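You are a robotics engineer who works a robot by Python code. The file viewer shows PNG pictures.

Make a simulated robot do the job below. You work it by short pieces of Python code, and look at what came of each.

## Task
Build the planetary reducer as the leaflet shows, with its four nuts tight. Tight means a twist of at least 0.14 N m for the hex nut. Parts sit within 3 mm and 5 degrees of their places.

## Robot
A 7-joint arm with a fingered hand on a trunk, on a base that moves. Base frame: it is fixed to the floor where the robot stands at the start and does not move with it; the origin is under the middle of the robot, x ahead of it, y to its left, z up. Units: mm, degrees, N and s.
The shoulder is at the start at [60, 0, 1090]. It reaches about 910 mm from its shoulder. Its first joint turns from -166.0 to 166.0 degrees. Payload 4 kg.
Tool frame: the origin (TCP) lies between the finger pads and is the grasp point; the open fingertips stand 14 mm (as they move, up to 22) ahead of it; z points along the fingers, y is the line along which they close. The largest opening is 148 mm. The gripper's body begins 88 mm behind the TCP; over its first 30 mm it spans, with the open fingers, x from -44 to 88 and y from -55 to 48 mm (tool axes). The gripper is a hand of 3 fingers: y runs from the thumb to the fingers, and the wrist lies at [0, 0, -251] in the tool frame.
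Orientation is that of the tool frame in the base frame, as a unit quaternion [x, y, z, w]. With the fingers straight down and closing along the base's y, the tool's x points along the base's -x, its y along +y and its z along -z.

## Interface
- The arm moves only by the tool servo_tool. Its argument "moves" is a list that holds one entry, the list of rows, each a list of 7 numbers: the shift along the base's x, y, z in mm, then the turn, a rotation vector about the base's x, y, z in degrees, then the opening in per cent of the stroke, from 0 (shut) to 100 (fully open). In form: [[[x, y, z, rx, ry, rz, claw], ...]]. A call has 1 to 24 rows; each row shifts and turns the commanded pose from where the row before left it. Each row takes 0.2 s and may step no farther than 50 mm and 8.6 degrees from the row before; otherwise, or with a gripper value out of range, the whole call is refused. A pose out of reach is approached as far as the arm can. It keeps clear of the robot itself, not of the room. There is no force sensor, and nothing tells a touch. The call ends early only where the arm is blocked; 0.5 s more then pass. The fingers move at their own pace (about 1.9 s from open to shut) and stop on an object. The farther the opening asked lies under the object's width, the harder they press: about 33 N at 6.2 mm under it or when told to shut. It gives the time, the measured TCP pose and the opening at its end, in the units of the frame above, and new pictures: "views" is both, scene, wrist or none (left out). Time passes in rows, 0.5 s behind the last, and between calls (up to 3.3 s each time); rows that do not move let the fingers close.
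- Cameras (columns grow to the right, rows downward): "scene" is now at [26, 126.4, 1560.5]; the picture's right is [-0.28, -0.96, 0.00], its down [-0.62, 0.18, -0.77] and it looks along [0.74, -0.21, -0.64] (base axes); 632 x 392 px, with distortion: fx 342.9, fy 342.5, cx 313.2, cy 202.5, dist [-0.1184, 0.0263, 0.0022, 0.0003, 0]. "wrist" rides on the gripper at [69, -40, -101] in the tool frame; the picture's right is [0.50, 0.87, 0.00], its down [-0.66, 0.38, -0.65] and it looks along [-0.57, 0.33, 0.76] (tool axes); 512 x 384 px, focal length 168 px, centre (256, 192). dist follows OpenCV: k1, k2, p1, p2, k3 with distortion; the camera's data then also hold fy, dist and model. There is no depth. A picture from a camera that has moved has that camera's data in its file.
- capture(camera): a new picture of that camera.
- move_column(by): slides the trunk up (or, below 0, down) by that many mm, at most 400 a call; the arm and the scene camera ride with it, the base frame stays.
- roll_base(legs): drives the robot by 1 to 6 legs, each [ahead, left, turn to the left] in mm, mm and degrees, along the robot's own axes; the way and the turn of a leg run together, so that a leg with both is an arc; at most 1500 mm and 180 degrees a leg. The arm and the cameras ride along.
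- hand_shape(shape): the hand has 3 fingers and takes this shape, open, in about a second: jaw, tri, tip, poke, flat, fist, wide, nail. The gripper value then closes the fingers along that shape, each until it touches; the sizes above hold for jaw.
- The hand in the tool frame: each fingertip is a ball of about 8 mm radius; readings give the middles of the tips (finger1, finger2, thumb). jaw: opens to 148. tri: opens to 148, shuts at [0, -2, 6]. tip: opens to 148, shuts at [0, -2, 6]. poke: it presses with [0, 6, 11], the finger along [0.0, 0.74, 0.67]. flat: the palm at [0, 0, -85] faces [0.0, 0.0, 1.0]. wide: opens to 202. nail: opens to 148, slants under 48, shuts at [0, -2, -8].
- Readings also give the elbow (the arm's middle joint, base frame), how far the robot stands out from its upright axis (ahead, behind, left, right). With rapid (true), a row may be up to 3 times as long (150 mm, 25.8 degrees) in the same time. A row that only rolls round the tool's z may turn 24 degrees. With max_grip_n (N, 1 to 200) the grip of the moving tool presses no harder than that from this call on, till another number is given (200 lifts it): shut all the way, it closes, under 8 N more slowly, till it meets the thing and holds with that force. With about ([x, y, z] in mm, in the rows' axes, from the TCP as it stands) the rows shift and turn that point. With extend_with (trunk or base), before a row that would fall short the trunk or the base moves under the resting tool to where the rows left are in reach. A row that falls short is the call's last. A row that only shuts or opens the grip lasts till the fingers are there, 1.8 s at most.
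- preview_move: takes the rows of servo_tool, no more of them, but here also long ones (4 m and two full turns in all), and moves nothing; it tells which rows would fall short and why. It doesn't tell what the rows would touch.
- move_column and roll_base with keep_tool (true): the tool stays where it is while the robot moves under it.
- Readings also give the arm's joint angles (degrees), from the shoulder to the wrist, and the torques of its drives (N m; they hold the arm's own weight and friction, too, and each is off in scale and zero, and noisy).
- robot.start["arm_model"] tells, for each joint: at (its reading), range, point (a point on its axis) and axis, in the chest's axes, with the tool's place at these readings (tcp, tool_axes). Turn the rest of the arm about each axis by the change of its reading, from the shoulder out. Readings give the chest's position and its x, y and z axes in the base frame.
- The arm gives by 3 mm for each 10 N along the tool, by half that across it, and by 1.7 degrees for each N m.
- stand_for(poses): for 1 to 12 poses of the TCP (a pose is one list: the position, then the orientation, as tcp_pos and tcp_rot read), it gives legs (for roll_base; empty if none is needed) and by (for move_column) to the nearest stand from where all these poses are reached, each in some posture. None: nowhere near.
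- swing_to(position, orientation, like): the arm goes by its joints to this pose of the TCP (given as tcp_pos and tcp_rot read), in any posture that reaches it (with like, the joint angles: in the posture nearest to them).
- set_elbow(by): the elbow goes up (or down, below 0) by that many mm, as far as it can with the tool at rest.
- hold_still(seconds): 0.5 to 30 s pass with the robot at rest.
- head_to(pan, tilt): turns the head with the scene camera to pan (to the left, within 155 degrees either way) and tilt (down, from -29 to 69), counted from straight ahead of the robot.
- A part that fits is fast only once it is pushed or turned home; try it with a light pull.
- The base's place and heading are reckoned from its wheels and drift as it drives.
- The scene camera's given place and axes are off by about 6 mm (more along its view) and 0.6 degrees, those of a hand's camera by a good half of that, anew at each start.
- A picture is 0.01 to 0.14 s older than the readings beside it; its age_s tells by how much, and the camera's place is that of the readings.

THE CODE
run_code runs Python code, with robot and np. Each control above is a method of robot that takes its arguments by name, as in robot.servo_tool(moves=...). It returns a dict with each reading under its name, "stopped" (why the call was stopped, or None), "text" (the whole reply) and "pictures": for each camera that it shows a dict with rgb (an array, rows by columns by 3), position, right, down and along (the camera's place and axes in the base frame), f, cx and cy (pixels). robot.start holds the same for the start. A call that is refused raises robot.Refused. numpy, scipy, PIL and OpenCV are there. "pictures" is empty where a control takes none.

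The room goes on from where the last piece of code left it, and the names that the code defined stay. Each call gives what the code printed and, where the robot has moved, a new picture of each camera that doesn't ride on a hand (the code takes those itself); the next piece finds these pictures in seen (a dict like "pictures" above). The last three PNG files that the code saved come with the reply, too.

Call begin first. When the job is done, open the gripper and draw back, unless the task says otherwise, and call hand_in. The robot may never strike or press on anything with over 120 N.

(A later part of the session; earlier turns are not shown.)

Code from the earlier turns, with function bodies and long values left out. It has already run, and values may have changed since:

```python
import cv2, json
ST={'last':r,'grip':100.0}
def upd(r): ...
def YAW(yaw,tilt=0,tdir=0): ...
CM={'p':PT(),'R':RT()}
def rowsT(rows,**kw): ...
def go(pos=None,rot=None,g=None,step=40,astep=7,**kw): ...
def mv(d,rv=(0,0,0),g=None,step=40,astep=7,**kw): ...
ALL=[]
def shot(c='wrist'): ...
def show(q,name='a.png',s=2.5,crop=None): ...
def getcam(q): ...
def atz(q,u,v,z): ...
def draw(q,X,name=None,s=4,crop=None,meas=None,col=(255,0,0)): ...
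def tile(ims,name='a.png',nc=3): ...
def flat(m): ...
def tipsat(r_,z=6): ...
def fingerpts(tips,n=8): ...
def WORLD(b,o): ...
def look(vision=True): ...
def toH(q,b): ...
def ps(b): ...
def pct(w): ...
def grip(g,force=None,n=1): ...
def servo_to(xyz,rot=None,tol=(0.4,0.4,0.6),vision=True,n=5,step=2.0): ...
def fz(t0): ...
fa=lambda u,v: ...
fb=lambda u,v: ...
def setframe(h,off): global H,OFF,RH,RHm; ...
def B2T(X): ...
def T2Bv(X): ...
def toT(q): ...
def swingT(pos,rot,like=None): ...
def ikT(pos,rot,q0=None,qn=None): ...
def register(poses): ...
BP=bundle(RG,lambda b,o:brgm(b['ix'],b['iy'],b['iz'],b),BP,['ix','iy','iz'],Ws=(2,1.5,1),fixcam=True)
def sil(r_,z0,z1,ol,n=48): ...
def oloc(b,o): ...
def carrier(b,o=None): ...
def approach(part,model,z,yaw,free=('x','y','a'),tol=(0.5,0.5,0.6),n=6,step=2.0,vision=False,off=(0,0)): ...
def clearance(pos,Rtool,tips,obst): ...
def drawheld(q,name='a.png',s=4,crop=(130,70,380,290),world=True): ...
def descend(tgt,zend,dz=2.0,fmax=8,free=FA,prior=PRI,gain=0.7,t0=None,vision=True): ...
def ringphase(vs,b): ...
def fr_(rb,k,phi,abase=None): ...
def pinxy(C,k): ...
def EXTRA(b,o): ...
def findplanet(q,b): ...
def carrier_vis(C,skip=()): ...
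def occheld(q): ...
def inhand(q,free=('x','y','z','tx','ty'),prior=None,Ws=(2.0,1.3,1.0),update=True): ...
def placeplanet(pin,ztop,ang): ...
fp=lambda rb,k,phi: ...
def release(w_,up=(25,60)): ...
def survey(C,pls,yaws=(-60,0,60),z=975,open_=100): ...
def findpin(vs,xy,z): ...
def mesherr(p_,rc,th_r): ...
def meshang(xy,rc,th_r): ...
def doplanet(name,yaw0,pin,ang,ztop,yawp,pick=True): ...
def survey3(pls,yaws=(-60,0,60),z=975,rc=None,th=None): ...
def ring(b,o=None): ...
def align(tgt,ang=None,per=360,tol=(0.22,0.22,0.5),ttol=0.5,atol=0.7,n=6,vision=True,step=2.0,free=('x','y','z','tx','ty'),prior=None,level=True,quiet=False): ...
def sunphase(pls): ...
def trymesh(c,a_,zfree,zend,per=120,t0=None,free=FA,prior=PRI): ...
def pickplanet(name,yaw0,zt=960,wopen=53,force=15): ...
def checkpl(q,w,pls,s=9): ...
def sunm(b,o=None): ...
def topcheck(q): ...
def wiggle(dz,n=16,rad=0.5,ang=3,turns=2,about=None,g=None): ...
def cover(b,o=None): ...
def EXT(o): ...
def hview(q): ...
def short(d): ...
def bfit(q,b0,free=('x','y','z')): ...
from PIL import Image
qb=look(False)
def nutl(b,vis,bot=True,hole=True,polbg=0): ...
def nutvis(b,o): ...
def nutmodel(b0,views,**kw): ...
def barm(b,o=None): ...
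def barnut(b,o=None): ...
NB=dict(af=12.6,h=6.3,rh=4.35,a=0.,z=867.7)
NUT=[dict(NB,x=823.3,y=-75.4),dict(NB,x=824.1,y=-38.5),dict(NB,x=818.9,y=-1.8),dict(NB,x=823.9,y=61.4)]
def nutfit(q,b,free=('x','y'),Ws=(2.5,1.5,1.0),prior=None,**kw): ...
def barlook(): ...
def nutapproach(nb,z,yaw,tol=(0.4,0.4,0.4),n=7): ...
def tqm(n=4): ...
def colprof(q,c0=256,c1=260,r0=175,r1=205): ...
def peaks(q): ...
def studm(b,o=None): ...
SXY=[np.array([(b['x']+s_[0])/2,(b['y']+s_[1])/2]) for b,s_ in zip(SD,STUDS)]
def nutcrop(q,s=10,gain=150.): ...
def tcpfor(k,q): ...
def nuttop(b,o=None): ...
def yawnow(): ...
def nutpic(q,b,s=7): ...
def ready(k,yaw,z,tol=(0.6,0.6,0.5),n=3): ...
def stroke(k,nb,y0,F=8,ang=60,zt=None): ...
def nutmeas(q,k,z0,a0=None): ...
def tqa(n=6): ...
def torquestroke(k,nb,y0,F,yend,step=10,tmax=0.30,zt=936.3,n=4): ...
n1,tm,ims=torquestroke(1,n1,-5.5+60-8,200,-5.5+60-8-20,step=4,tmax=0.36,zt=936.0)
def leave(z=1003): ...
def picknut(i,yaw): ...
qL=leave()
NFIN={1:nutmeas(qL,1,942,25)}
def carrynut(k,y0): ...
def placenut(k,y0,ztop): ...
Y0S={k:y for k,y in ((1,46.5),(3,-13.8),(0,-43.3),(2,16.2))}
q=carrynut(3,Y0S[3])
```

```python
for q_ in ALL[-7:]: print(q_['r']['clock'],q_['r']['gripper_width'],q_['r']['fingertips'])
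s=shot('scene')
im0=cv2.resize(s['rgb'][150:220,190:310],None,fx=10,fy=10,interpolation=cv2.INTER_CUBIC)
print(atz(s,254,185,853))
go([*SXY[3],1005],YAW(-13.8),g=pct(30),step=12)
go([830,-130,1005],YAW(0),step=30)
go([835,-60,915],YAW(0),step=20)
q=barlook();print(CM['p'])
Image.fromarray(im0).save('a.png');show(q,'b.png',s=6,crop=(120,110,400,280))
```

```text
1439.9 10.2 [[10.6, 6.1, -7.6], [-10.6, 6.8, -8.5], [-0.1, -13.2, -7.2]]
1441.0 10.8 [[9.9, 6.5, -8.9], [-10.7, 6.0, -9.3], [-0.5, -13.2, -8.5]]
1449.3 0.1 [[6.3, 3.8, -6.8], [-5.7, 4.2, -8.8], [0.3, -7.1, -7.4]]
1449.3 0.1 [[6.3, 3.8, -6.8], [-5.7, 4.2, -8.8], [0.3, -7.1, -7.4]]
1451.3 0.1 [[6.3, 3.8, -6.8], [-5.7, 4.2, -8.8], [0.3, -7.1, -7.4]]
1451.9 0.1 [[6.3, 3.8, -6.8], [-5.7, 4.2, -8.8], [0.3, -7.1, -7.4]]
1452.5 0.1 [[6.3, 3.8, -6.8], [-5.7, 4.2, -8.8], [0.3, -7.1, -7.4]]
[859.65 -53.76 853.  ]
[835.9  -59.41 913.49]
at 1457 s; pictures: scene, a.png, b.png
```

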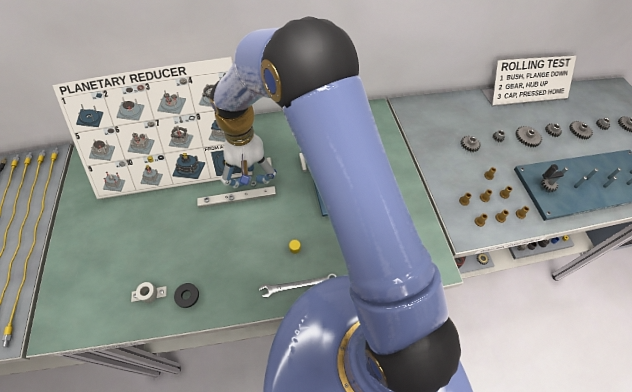

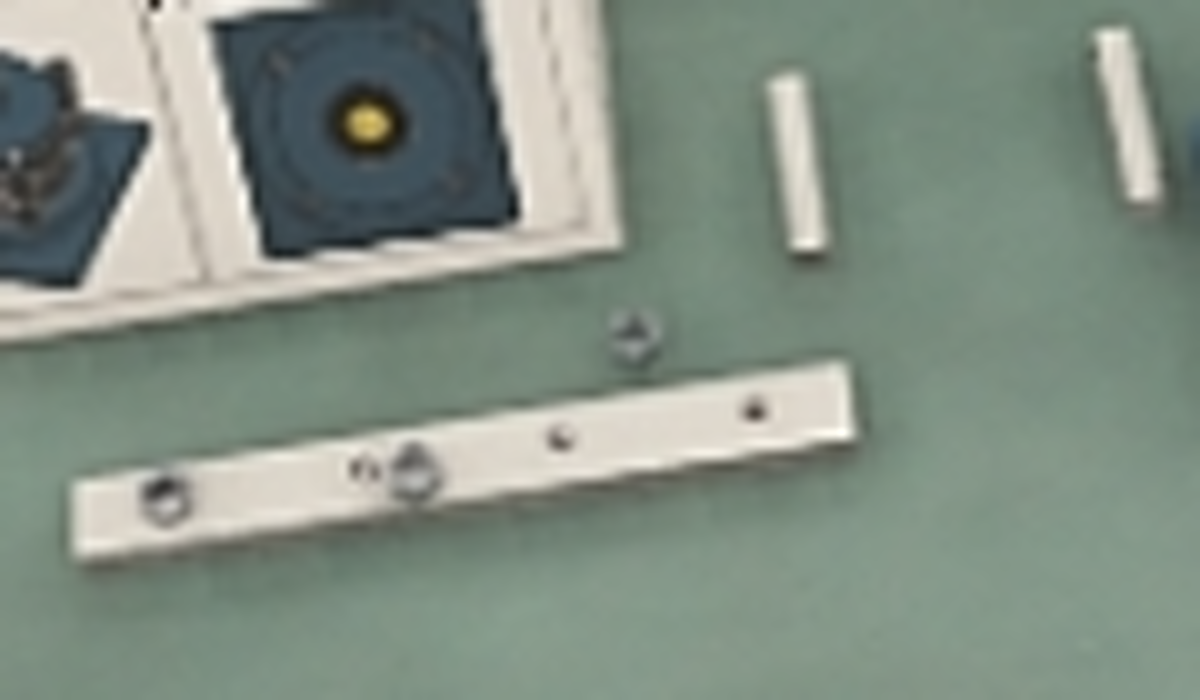

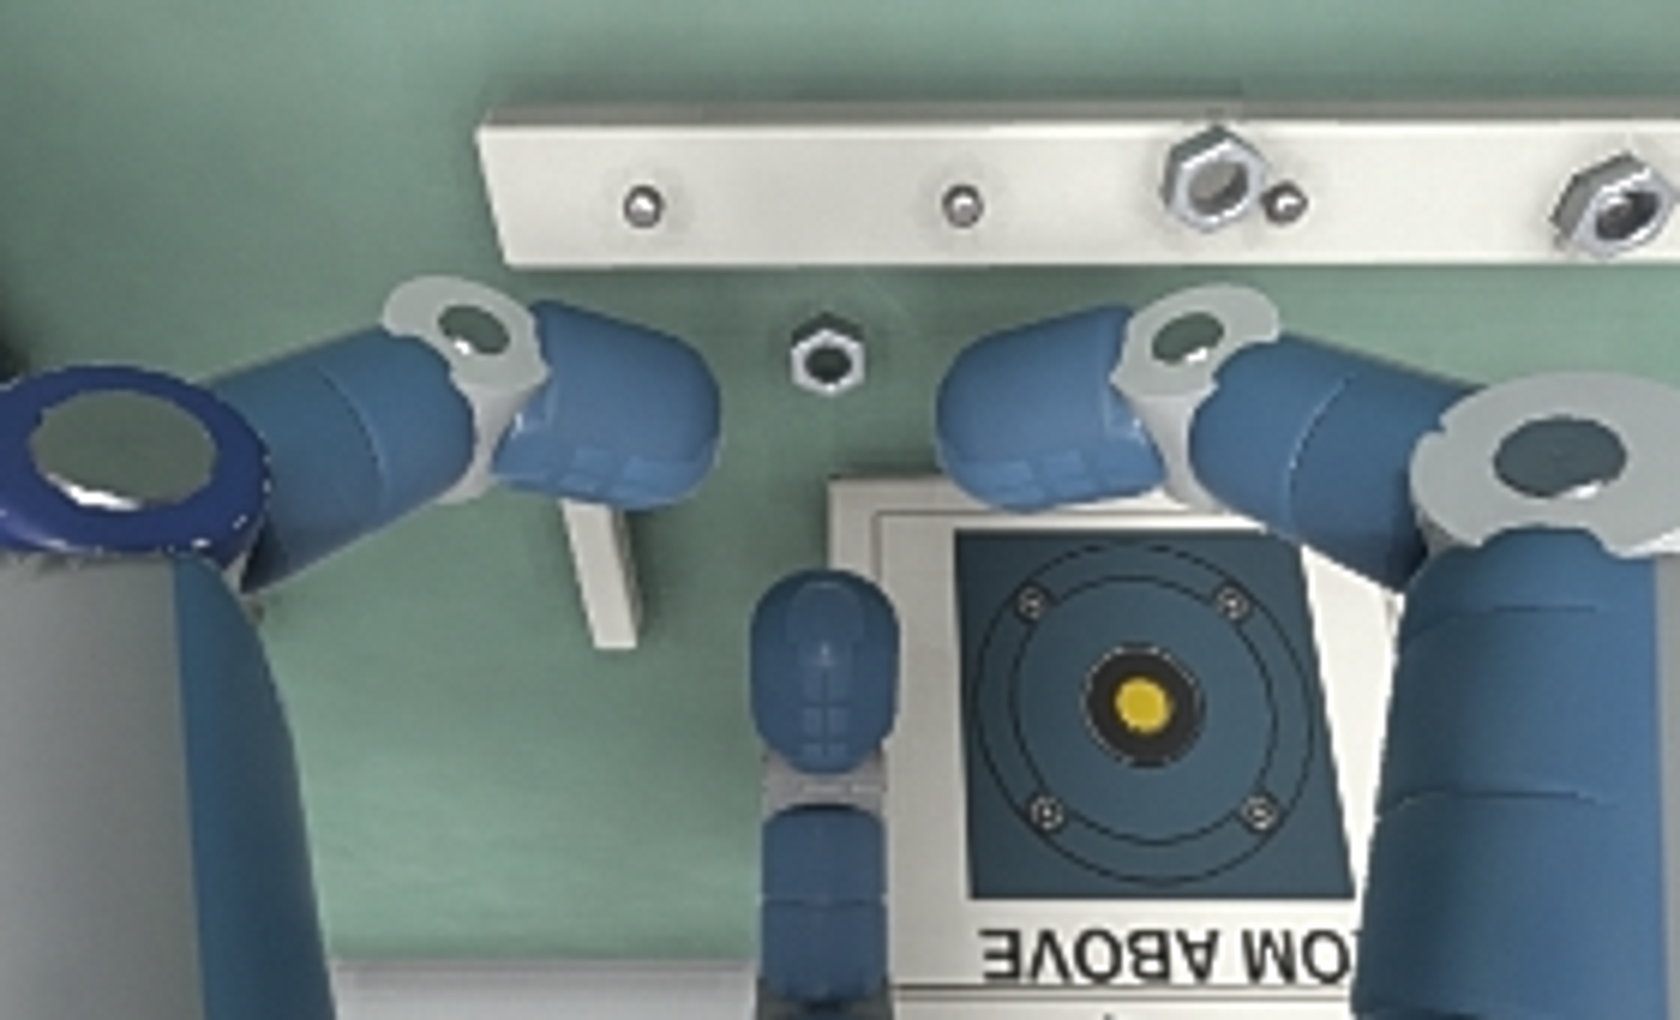

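```python
def P6(u,v,z): return atz(q,120+(u+0.5)/6-0.5,110+(v+0.5)/6-0.5,z).round(1)
print('nut',P6(827,362,855.7))
print('leaflet corner',P6(830,478,851),P6(1160,478,851))
print('rail',P6(592,648,859),P6(637,648,859),P6(565,505,859))
p=P6(827,362,855.7)
b=dict(NB,x=p[0],y=p[1],z=855.8,a=0.);b=nutfit(q,b,('x','y','a'));print(ps(b));NX=dict(b)
# rail's near end from an earlier picture
qb0=[q_ for q_ in ALL if q_['cam']=='wrist' and abs(q_['r']['clock']-1065)<1][-1]
print('rail near end',atz(qb0,755/3.5,678/3.5,849.2).round(1),atz(qb0,755/3.5,697/3.5,859).round(1),'far',atz(qb0,775/3.5,803/3.5,859).round(1))
print('leaflet',atz(qb0,898/3.5,712/3.5,850).round(1),atz(qb0,1700/3.5,712/3.5,850).round(1))
def boxd(X,lo,hi): return np.linalg.norm(np.maximum(np.maximum(lo-X,X-hi),0),axis=1)
def roomclear(pos,yaw,tips):
    S=fingerpts(tips,10);X=np.array(pos)+S[:,:3]@YAW(yaw).as_matrix().T
    bar=(boxd(X,np.array([811.5,-114,800]),np.array([835.5,87,861.3]))-S[:,3]).min()
    rail=(boxd(X,np.array([880,-114,800]),np.array([945,-100,861]))-S[:,3]).min()
    nrm=np.array([-np.cos(np.radians(33)),0,np.sin(np.radians(33))]);dp=np.maximum((X-[887,0,850])@nrm,0);du=np.maximum(-60-X[:,1],0)
    return np.array([bar,rail,(np.hypot(dp,du)-S[:,3]).min()]).round(1)
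for yw in (-20,-10,0,10):
    print(yw,'tri here',roomclear([b['x'],b['y'],864],yw,tipsat(19,6)),'nail here',roomclear([b['x'],b['y'],849.2],yw,tipsat(18,-8)),'nail there',roomclear([868,-82,849.2],yw,tipsat(18,-8)),'tri there',roomclear([868,-82,864],yw,tipsat(19,6)))
```

```text
nut [858.8 -59.2 855.7]
leaflet corner [891.1 -58.3 851. ] [890.6  10.6 851. ]
rail [ 936.9 -113.5  859. ] [ 936.8 -103.   859. ] [ 891.9 -112.5  859. ]
xyz 859.01 -59.12 855.80 tilt 0.00 0.00 a 2.68
rail near end [ 869.5 -127.2  849.2] [ 868.7 -125.3  859. ] far [ 923.7 -126.4  859. ]
leaflet [884.2 -80.4 850. ] [882.6 190.8 850. ]
-20 tri here [-2.3 23.8  5.3] nail here [-7.8 18.6  2.2] nail there [-3.9 -2.6 14.2] tri there [ 5.6  1.7 14.6]
-10 tri here [ 0.3 28.   3.7] nail here [-6.1 25.1 -3.7] nail there [-0.3  2.8 16.8] tri there [ 8.4  5.4 17. ]
0 tri here [ 3.4 29.8  2.1] nail here [ -3.2  29.6 -10.5] nail there [ 4.7  8.9 11.5] tri there [11.8  9.2 12.1]
10 tri here [ 0.3 25.8  2.7] nail here [ -6.1  24.5 -10.5] nail there [-0.3  9.5  1. ] tri there [8.4 9.8 3.9]
at 1457 s; pictures: none, as the robot has not moved
```

```python
print('rail near end',atz(qb,755/3.5,678/3.5,849.2).round(1),atz(qb,755/3.5,697/3.5,859).round(1),'far',atz(qb,775/3.5,803/3.5,859).round(1))
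print('leaflet',atz(qb,898/3.5,712/3.5,850).round(1))
go([810,-110,975],YAW(0),step=20)
upd(robot.hand_shape(shape='tri'));ST['grip']=100
grip(pct(20),200,3)
go([845,-60,920],YAW(0),step=15)
go([NX['x'],NX['y'],885],YAW(0),step=8)
def nutapproach(nb,z,yaw,tol=(0.4,0.4,0.4),n=7,polbg=0,verbose=False):
    for i in range(n+1):
        q=barlook();b=nutfit(q,nb,polbg=polbg);tgt=np.array([b['x'],b['y'],z]);e=tgt-CM['p']
        rot=YAW(yaw);er=(rot*CM['R'].inv()).as_rotvec(degrees=True)
        if ((np.abs(e)<tol).all() and np.linalg.norm(er)<0.6) or i==n: break
        e=np.where(np.abs(e)<1.5,0.7*e,e)
        mv(e,er,step=2 if np.linalg.norm(e)<25 else 6,astep=3)
    print('  ',i,e.round(2),er.round(2),'nut %.2f %.2f'%(b['x'],b['y']))
    return q,b
q,b=nutapproach(NX,875,0,tol=(0.7,0.7,1),n=3)
t0_=tqa(2).mean(0)
q,b=nutapproach(NX,864.3,0,tol=(0.7,0.7,0.5),n=4);print(fz(t0_)[:3].round(1),q['r']['fingertips'])
draw(q,flat(nutmodel(b,[q])(b))[0],'a.png',s=7,crop=(160,120,360,290));
```

```text
rail near end [ 879.1 -109.1  849.2] [ 879.  -107.3  859. ] far [ 939.2 -107.9  859. ]
leaflet [894.6 -57.9 850. ]
grip 19.7 [[15.0, 7.3, 5.7], [-15.1, 9.0, 5.5], [0.0, -18.1, 5.6]]
   2 [ 0.2  -0.09  0.36] [-0.13 -0.02  0.13] nut 858.77 -59.33
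   4 [-0.3  -0.92  0.42] [-0.18 -0.01 -0.04] nut 859.00 -59.19
[-3.1 -0.9  4.4] [[15.0, 7.3, 5.7], [-16.4, 8.4, 6.2], [0.0, -18.1, 5.6]]
at 1472 s; pictures: scene, a.png
```

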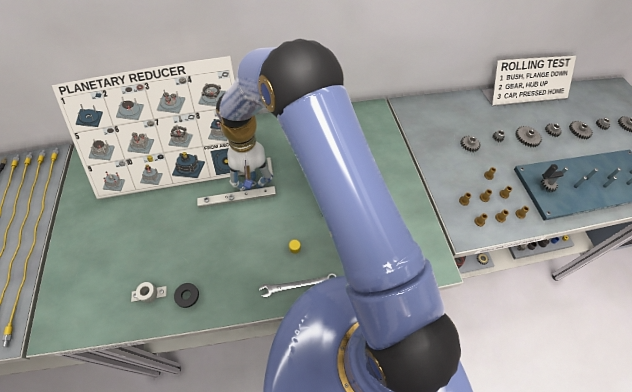

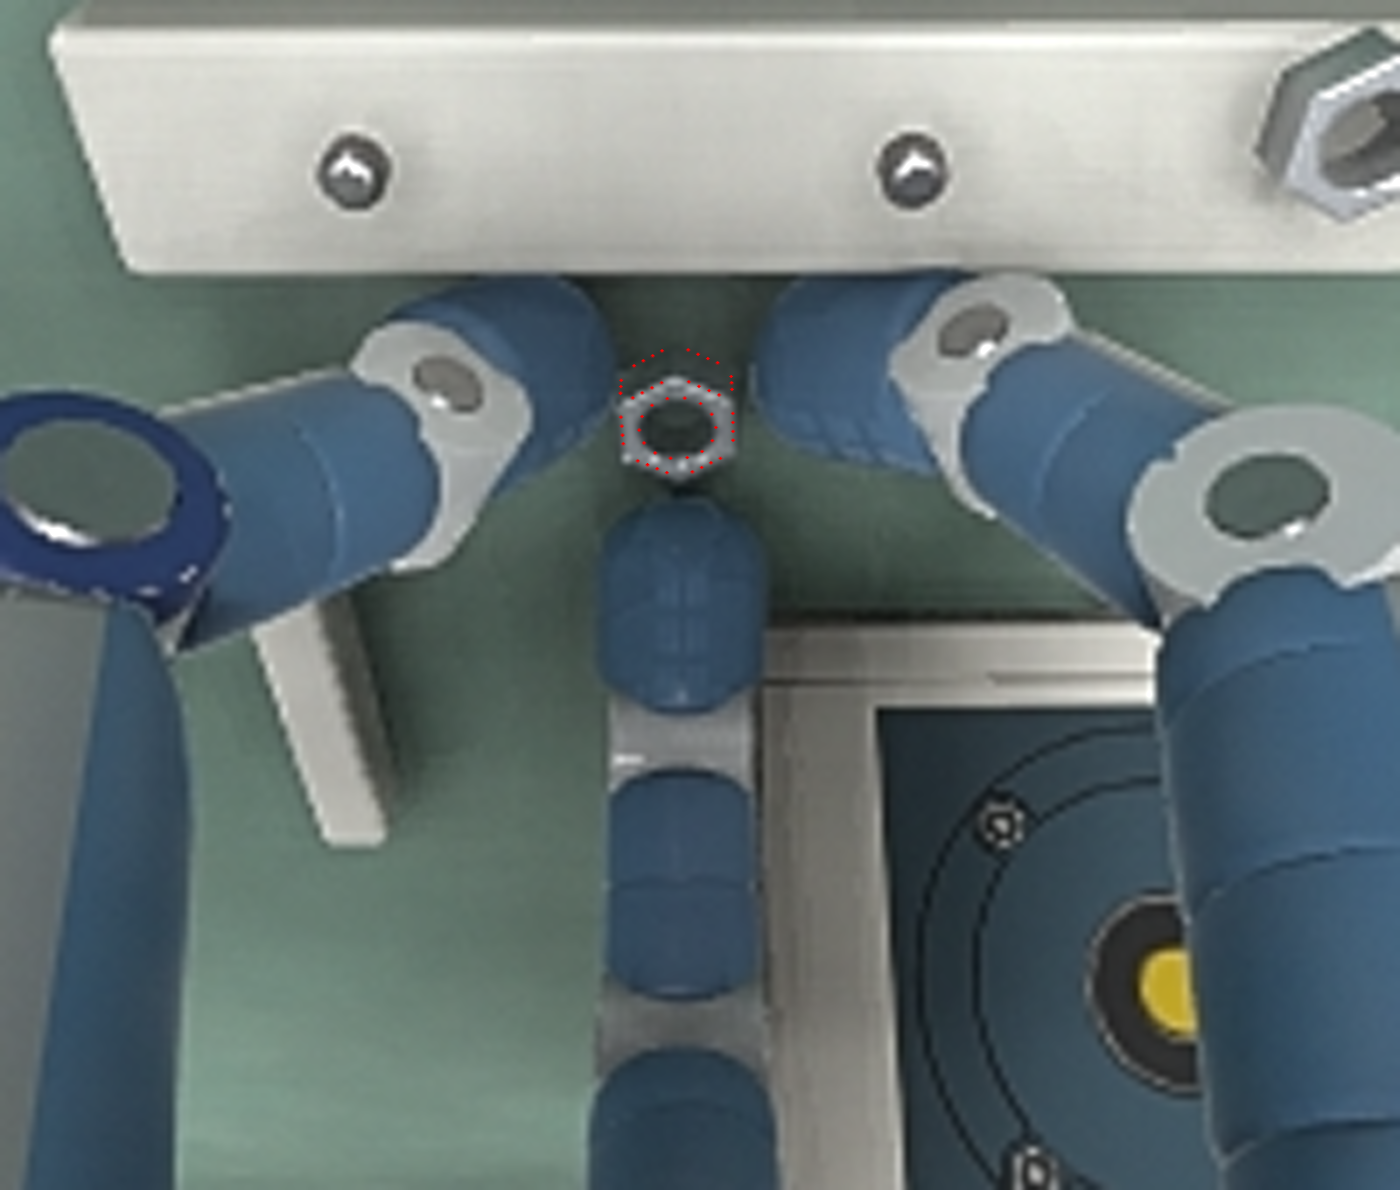

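```python
print('leaflet edge now',atz(q,160+1000/7,120+620/7,851).round(1),'side',atz(q,160+768/7,120+640/7,853).round(1))
print(fz(t0_)[:3].round(1));upd(robot.hold_still(seconds=0.5));print(fz(t0_)[:3].round(1))
grip(pct(15),200,2);print(fz(t0_)[:3].round(1))
mv([-0.8,-0.9,0.4]);q=barlook();print(CM['p'],fz(t0_)[:3].round(1))
print('leaflet edge now',atz(q,160+1000/7,120+620/7,851).round(1))
show(q,'a.png',s=7,crop=(160,120,360,290));
```

```text
leaflet edge now [896.  -14.1 851. ] side [898.1 -46.  853. ]
[-3.1 -0.9  4.4]
[-1.  -1.   3.7]
grip 16.5 [[8.1, 2.5, 2.1], [-5.0, 4.8, 0.7], [0.0, -8.3, 2.3]]
[-0.   1.5  3.5]
[859.43 -58.04 864.4 ] [1.8 1.7 2.6]
leaflet edge now [896.3 -13.6 851. ]
at 1475 s; pictures: scene, a.png
```

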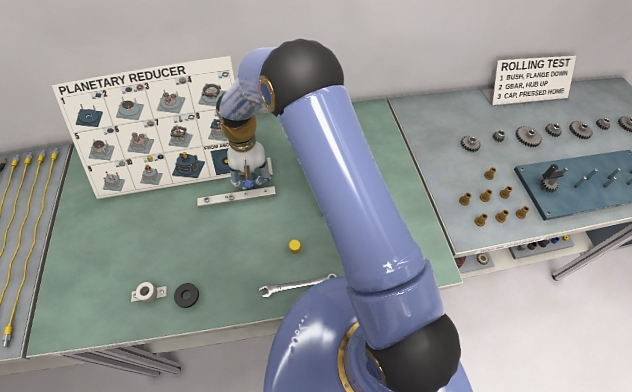

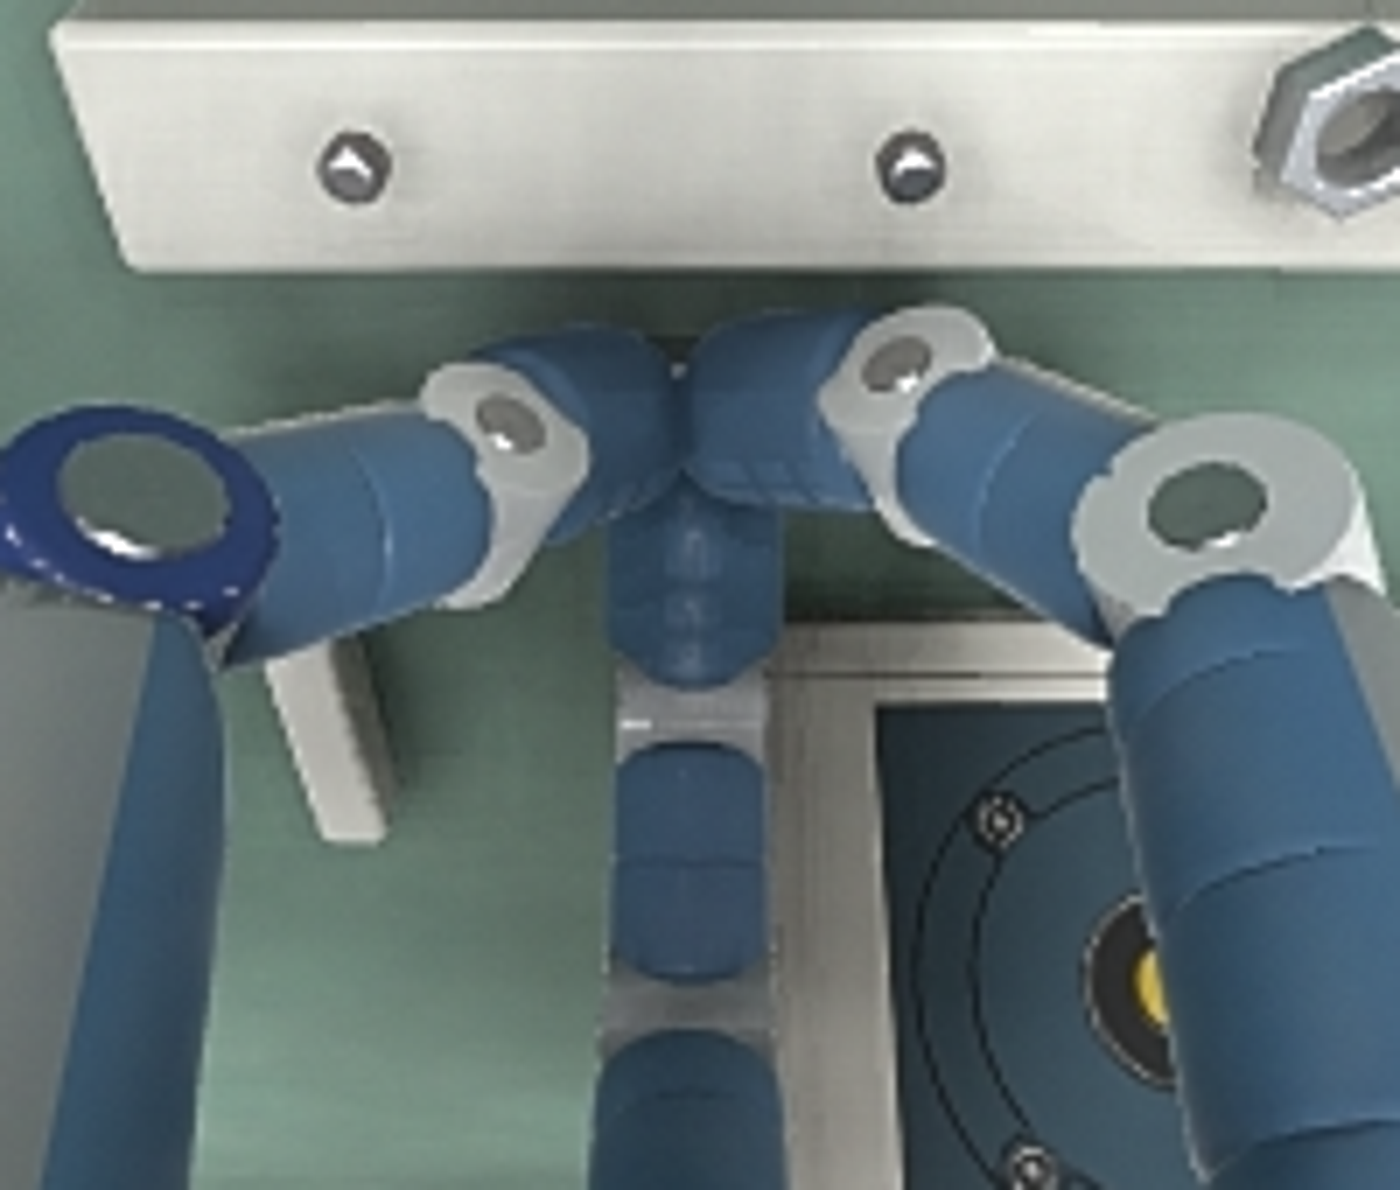

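```python
mv([-2,-24,0],step=3);q=barlook();print(CM['p'],fz(t0_)[:3].round(1),q['r']['fingertips'])
show(q,'a.png',s=7,crop=(160,120,360,290));
s2=shot('scene')
tile([cv2.resize(x['rgb'][40:210,40:260],None,fx=4,fy=4,interpolation=cv2.INTER_CUBIC) for x in (s,s2)],'b.png',2)
```

```text
[858.12 -77.62 869.57] [ 3.3 11.1 15.8] [[15.9, 15.6, 7.2], [-13.9, 8.1, 6.2], [0.0, -15.0, 5.8]]
at 1477 s; pictures: scene, a.png, b.png
```

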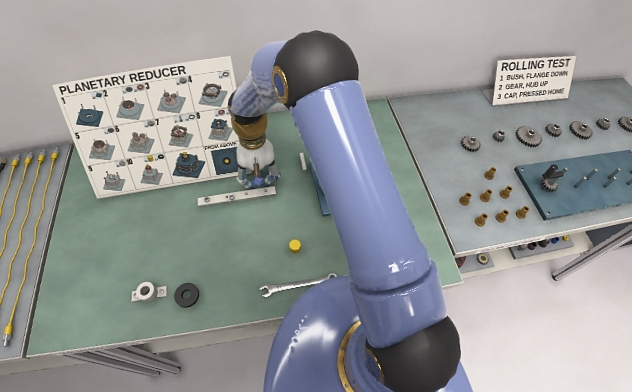

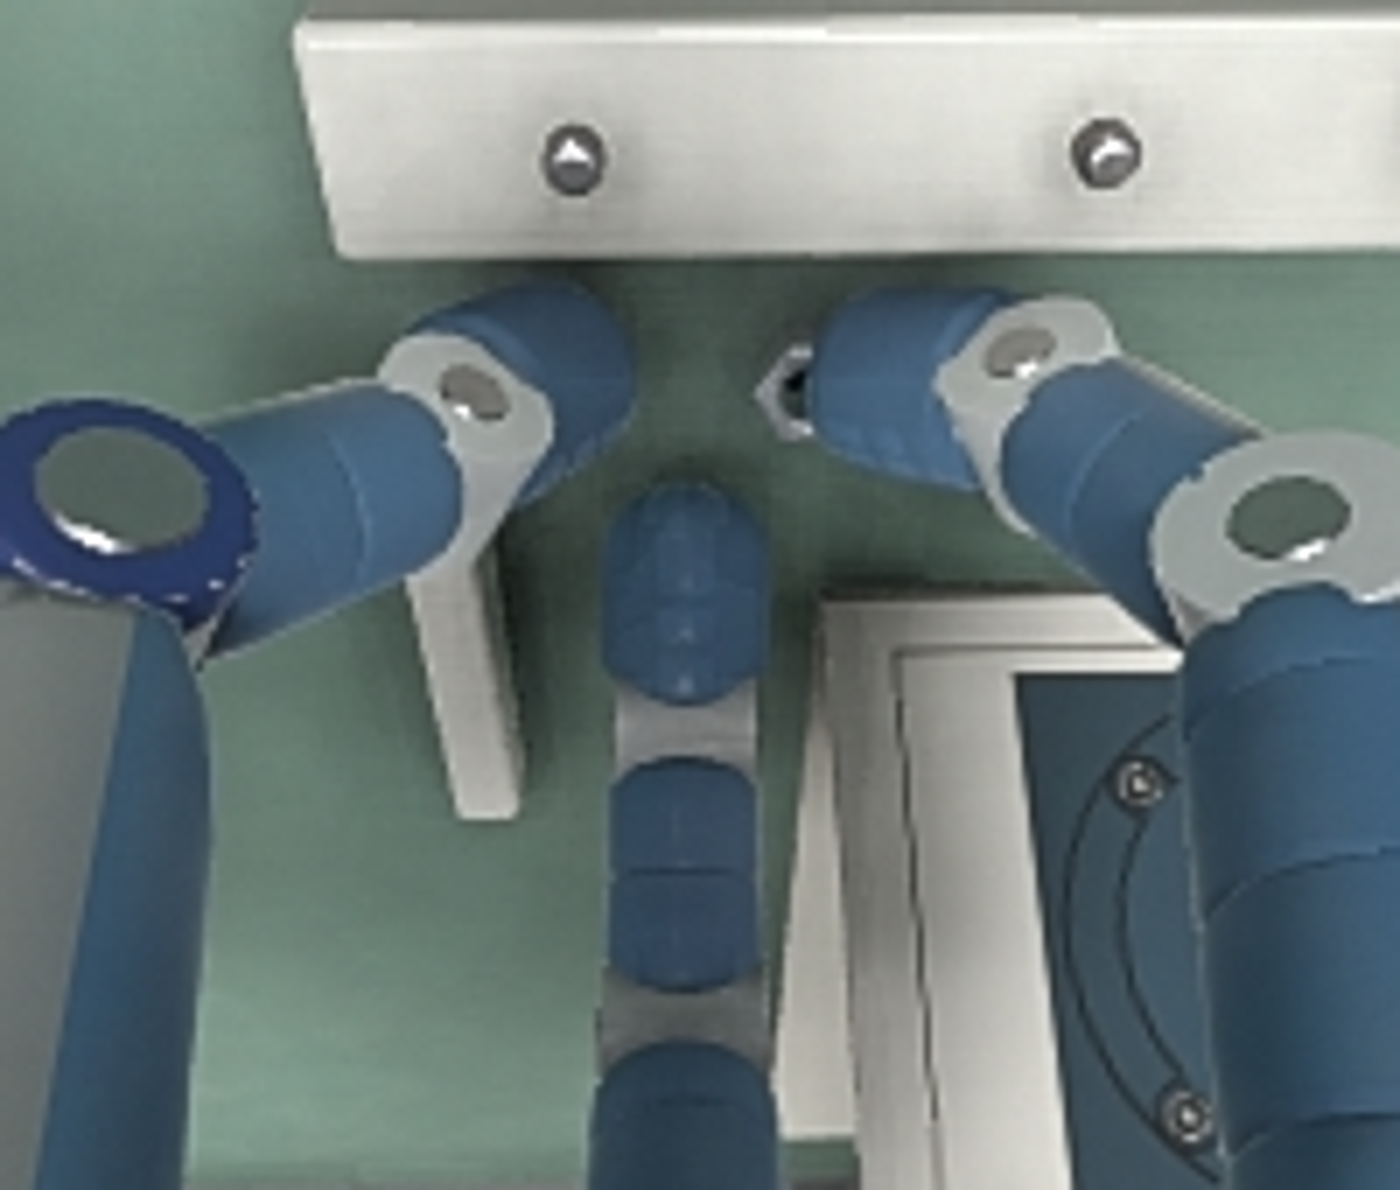

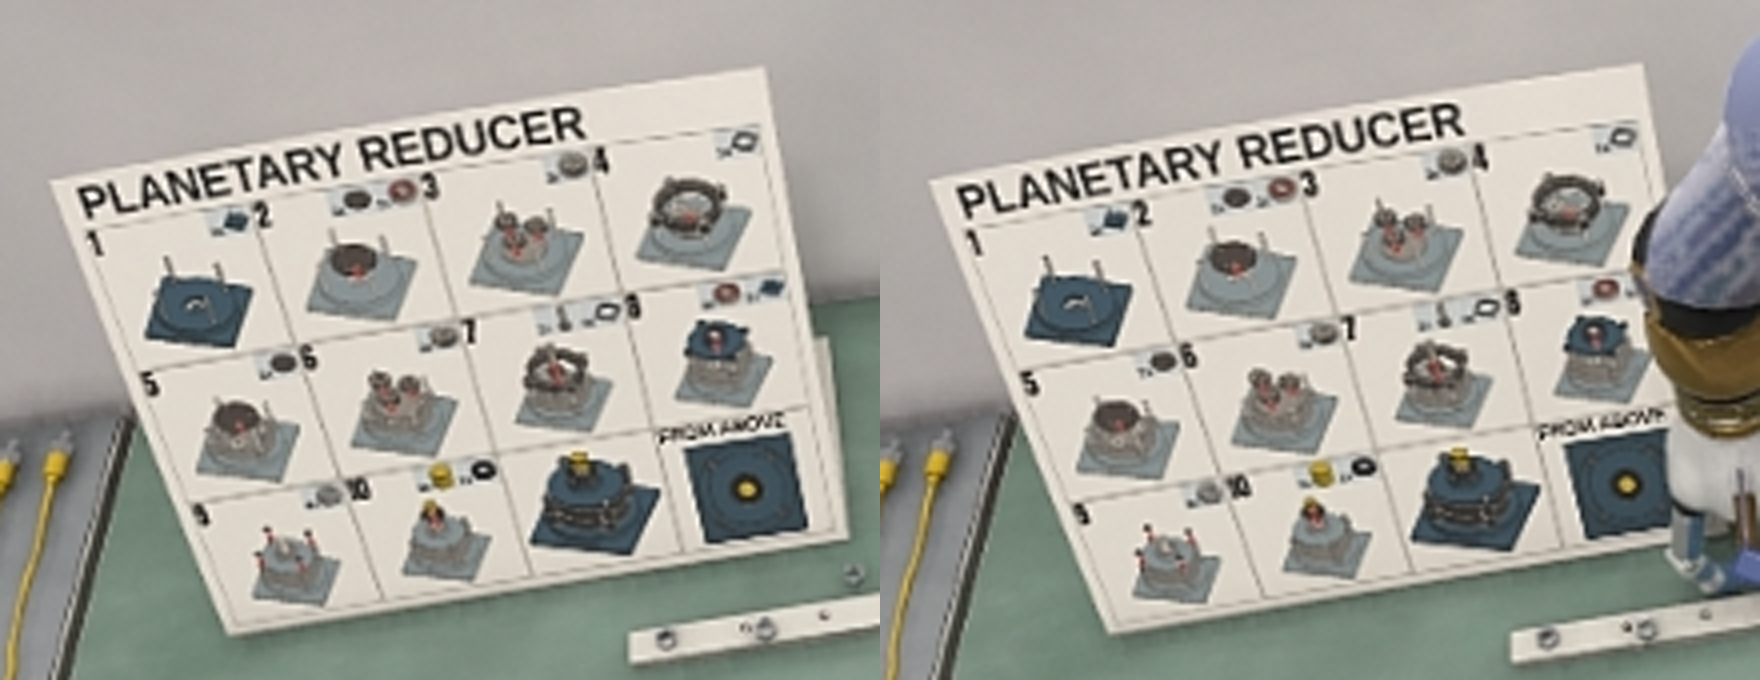

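```python
mv([0,3,6],step=2);print(fz(t0_)[:3].round(1))
mv([0,0,18],g=pct(30),step=4)
q=barlook();print(CM['p'],fz(t0_)[:3].round(1))
best=None
for a_ in (0,15,30,45):
    for y_ in (-58,-61,-64):
        b=nutfit(q,dict(NX,x=858,y=y_,a=float(a_)),('x','y','a'));r,w,_=q['_r'];sc=(w/(1+(r/0.35)**2)).sum()
        if best is None or sc>best[0]: best=(sc,b)
b=best[1];print(best[0],ps(b));NX=dict(b)
draw(q,flat(nutmodel(b,[q])(b))[0],'a.png',s=7,crop=(160,110,360,280));
```

```text
[-0.3  0.2  0.2]
[857.07 -80.3  887.28] [-2.1 -0.8  1.3]
6.475069471900699 xyz 855.89 -62.70 855.80 tilt 0.00 0.00 a 13.04
at 1480 s; pictures: scene, a.png
```

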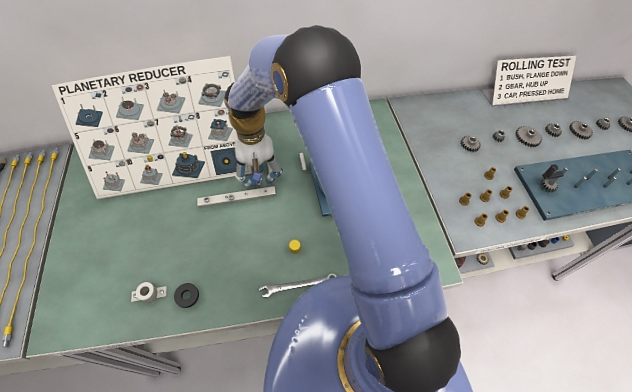

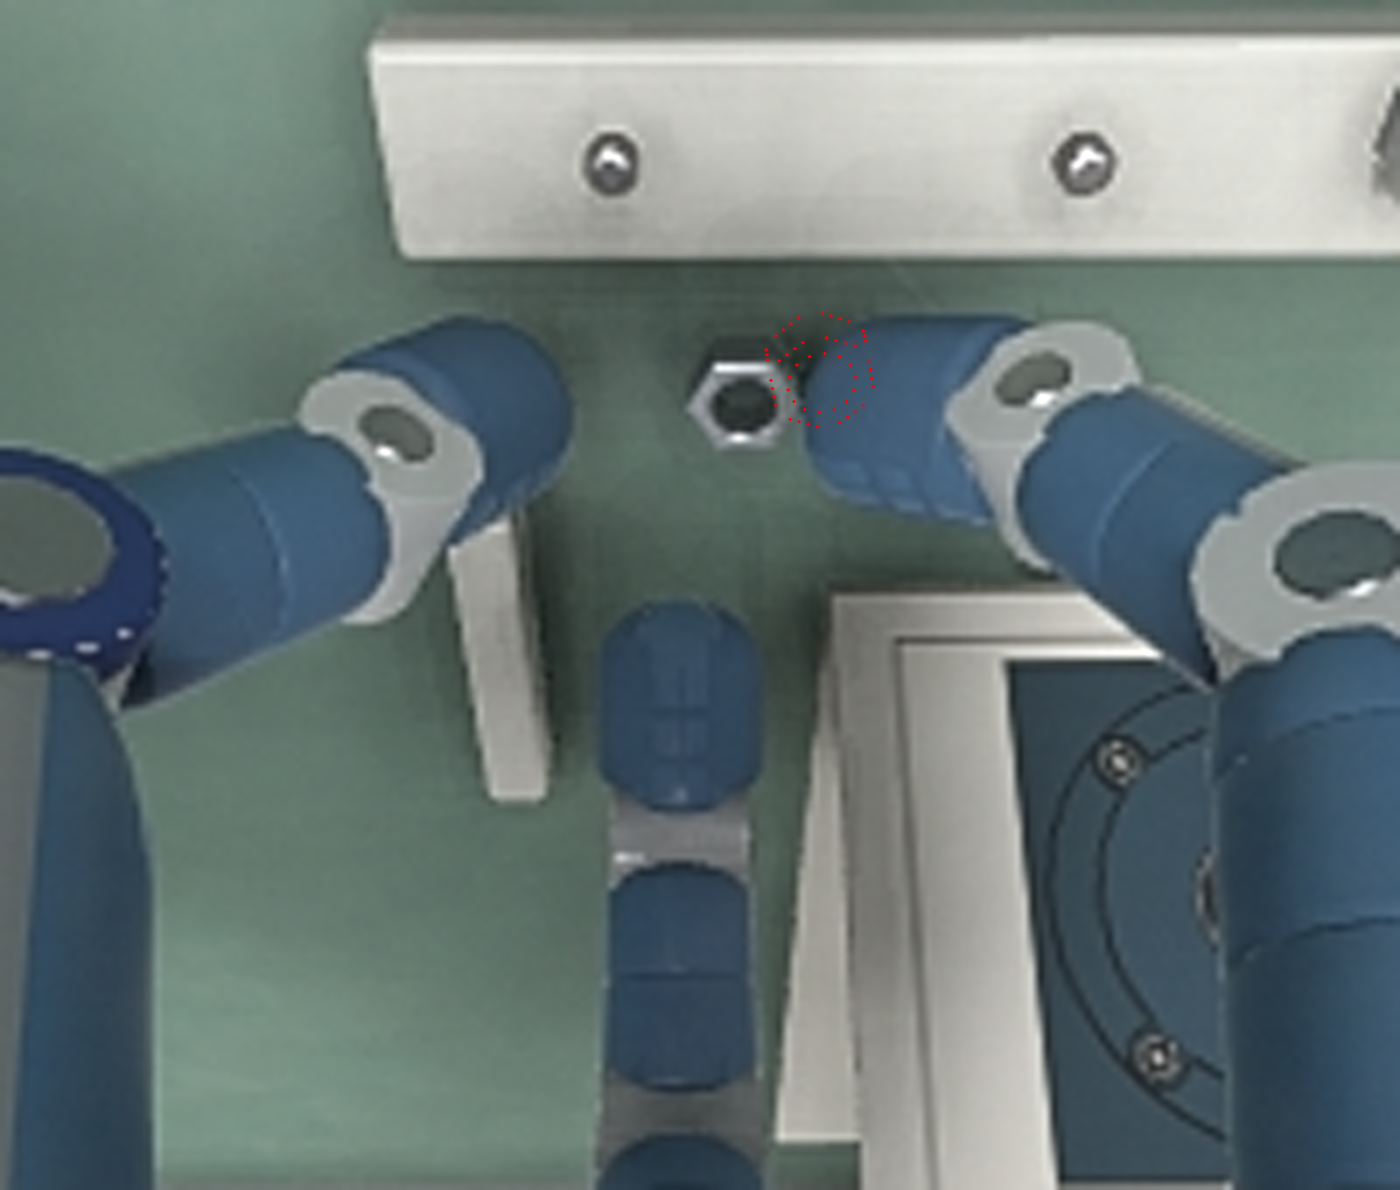

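```python
p=atz(q,160+743/7-0.5,110+403/7-0.5,855.8);b=nutfit(q,dict(NX,x=p[0],y=p[1],a=30.),('x','y','a'));print(ps(b));NX=dict(b)
grip(pct(22),200,2)
def goto_bar(xyz,yaw,tol=(0.7,0.7,0.5),n=4):
    for i in range(n+1):
        q=barlook();e=np.array(xyz)-CM['p'];er=(YAW(yaw)*CM['R'].inv()).as_rotvec(degrees=True)
        if (np.abs(e)<tol).all() or i==n: break
        mv(np.where(np.abs(e)<1.5,0.7*e,e),er,step=2.5,astep=3)
    return q
q=goto_bar([NX['x']+1,NX['y']-1.7,875],0,tol=(0.8,0.8,1));t0_=tqa(2).mean(0)
q=goto_bar([NX['x']+1,NX['y']-1.7,864.2],0);print(CM['p'],fz(t0_)[:3].round(1))
im0=draw(q,flat(nutmodel(NX,[q])(NX))[0],None,s=7,crop=(195,130,325,250))
mv([7.5,-12.5,0],step=1.2);q=barlook();print(CM['p'],fz(t0_)[:3].round(1),q['r']['fingertips'])
im1=cv2.resize(q['rgb'][130:250,195:325],None,fx=7,fy=7,interpolation=cv2.INTER_CUBIC)
tile([im0,im1],'a.png',2)
```

```text
xyz 859.18 -72.55 855.80 tilt 0.00 0.00 a 31.54
grip 21.5 [[14.9, 8.6, 6.0], [-15.6, 8.6, 5.5], [0.4, -18.6, 5.5]]
[859.77 -74.6  864.4 ] [1.6 1.  0.3]
[867.47 -87.   865.19] [-1.2  0.4 -0.7] [[17.7, 9.2, 5.7], [-17.0, 9.4, 5.6], [0.4, -18.6, 5.5]]
at 1488 s; pictures: scene, a.png
```

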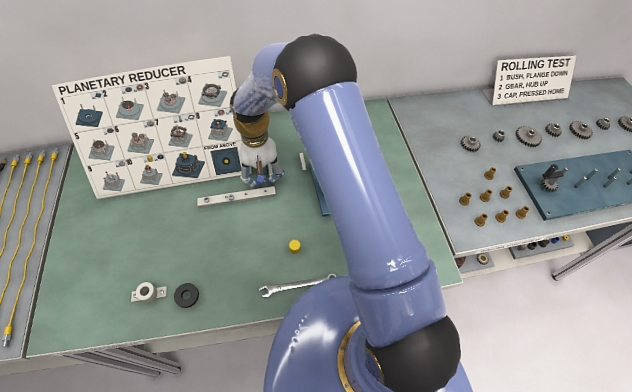

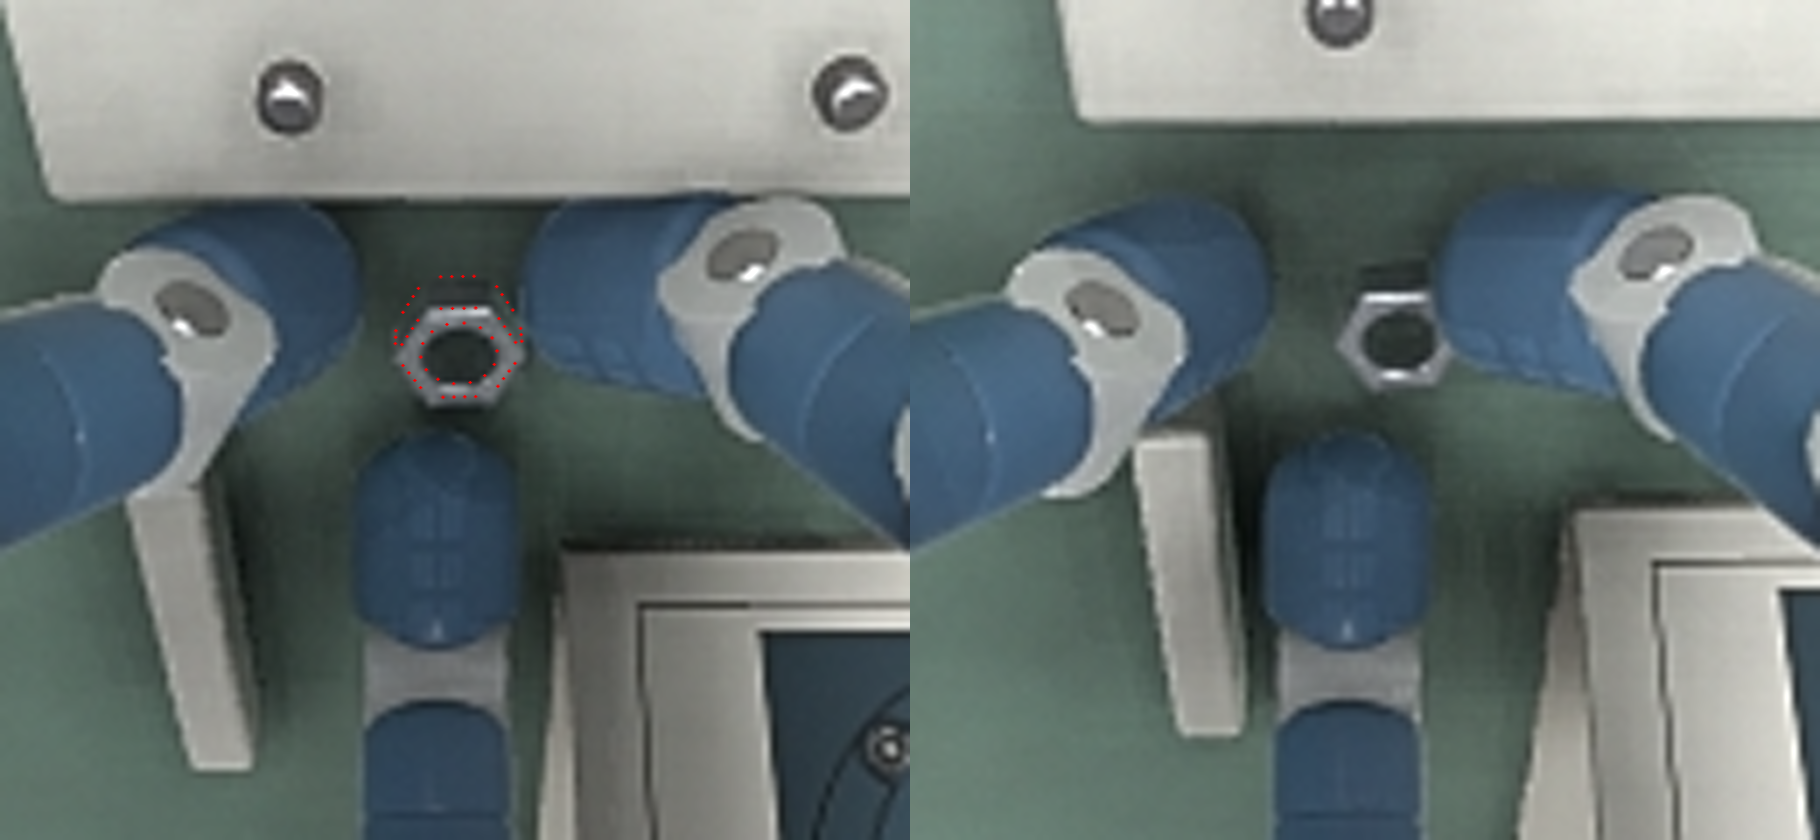

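```python
mv([-2,4,0],step=2);mv([0,0,20],step=5);q=barlook()
b=nutfit(q,dict(NX,x=865,y=-81.5,a=30.),('x','y','a'),Ws=(3,2,1.5,1));print(ps(b));NX=dict(b)
go([850,-90,915],YAW(0),step=10);go([800,-115,975],YAW(0),step=20)
upd(robot.hand_shape(shape='nail'));ST['grip']=100
grip(pct(20),200,3)
go([850,-85,915],YAW(0),step=15);go([NX['x'],NX['y'],875],YAW(0),step=8)
q,b=nutapproach(NX,864,0,tol=(0.7,0.7,1),n=3);t0_=tqa(2).mean(0)
q,b=nutapproach(NX,850.3,0,tol=(0.5,0.5,0.5),n=6);print(CM['p'],fz(t0_)[:3].round(1))
im0=draw(q,flat(nutmodel(b,[q])(b))[0],None,s=7,crop=(195,130,325,250))
Image.fromarray(im0).save('a.png')
```

```text
xyz 865.34 -81.54 855.80 tilt 0.00 0.00 a 35.63
grip 19.1 [[14.7, 8.6, -7.8], [-15.2, 8.9, -8.5], [-0.6, -18.1, -8.4]]
   2 [ 0.02 -0.31 -0.1 ] [-0.38  0.09  0.21] nut 865.49 -81.33
   3 [0.13 0.32 0.04] [ 0.23 -0.13 -0.05] nut 865.50 -81.58
[865.37 -81.9  850.26] [-1.5 -0.8  1. ]
at 1506 s; pictures: scene, a.png
```

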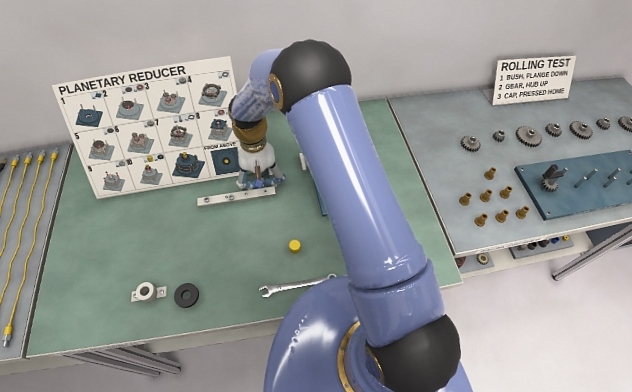

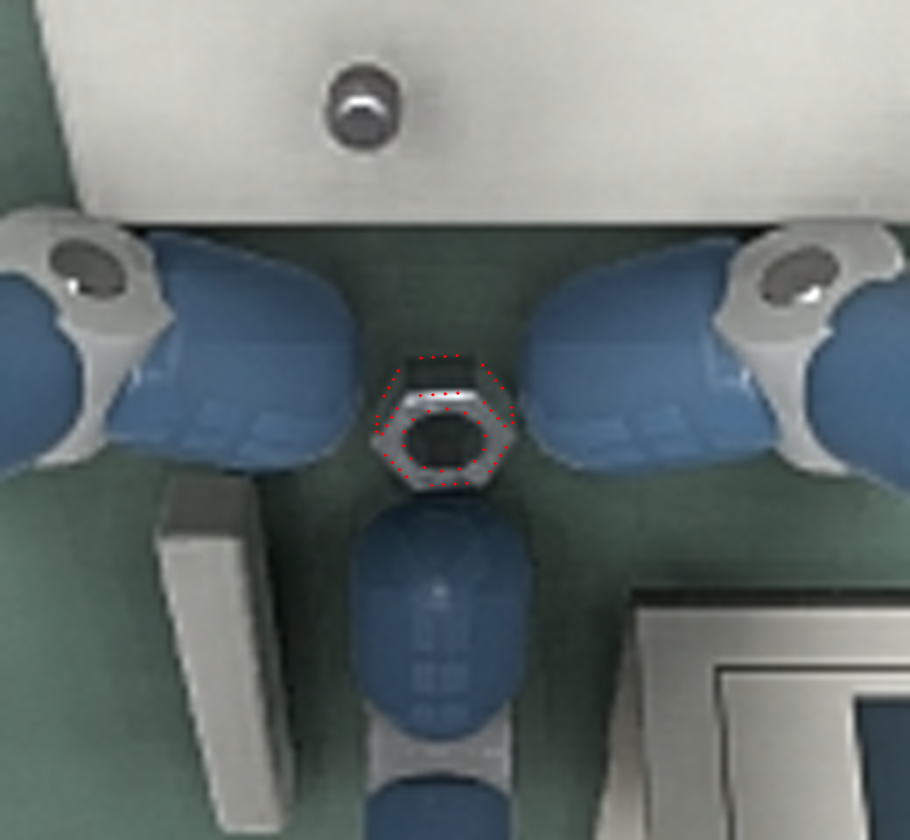

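```python
def st(q,t=''): print(t,q['r']['gripper_width'],q['r']['fingertips'],CM['p'].round(1))
def shake(a=4):
    g=ST['grip'];rowsT([[a,0,0,0,0,0,g],[-a,0,0,0,0,0,g],[0,a,0,0,0,0,g],[0,-a,0,0,0,0,g],[0,0,a,0,0,0,g],[0,0,-a,0,0,0,g],[0,0,0,0,0,5,g],[0,0,0,0,0,-5,g]])
mv([0,0.2,-0.3]);q=barlook();print(CM['p'])
grip(0,5,2);q=barlook();st(q,'shut');ims=[nutcrop(q,9)];print(fz(t0_)[:3].round(1))
mv([0,0,5],step=5);q=barlook();st(q,'up');ims.append(nutcrop(q,9))
upd(robot.hold_still(seconds=6));q=barlook();st(q,'wait');ims.append(nutcrop(q,9))
shake(3);q=barlook();st(q,'shake');ims.append(nutcrop(q,9))
upd(robot.hold_still(seconds=6));q=barlook();st(q,'wait');ims.append(nutcrop(q,9))
tile(ims,'a.png',5)
```

```text
[865.45 -81.75 849.99]
grip 9.4 [[8.9, 6.5, -8.4], [-11.2, 5.7, -9.5], [0.3, -12.2, -9.7]]
shut 9.4 [[8.9, 6.5, -8.4], [-11.2, 5.7, -9.5], [0.3, -12.2, -9.7]] [865.1 -81.5 851.3]
[1.3 0.7 1.3]
up 7.9 [[9.4, 5.9, -7.9], [-10.8, 5.7, -8.6], [0.6, -11.7, -7.5]] [864.8 -81.8 855.2]
wait 7.8 [[10.9, 4.8, -7.7], [-11.3, 4.3, -9.2], [0.6, -11.7, -7.5]] [865.3 -81.7 855. ]
shake 8.1 [[10.9, 4.8, -7.7], [-11.3, 4.3, -9.2], [-0.3, -11.0, -8.4]] [865.3 -80.4 854.8]
wait 8.1 [[9.6, 5.2, -8.2], [-11.5, 5.6, -9.6], [-0.3, -11.0, -8.4]] [865.5 -80.6 854.5]
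at 1522 s; pictures: scene, a.png
```

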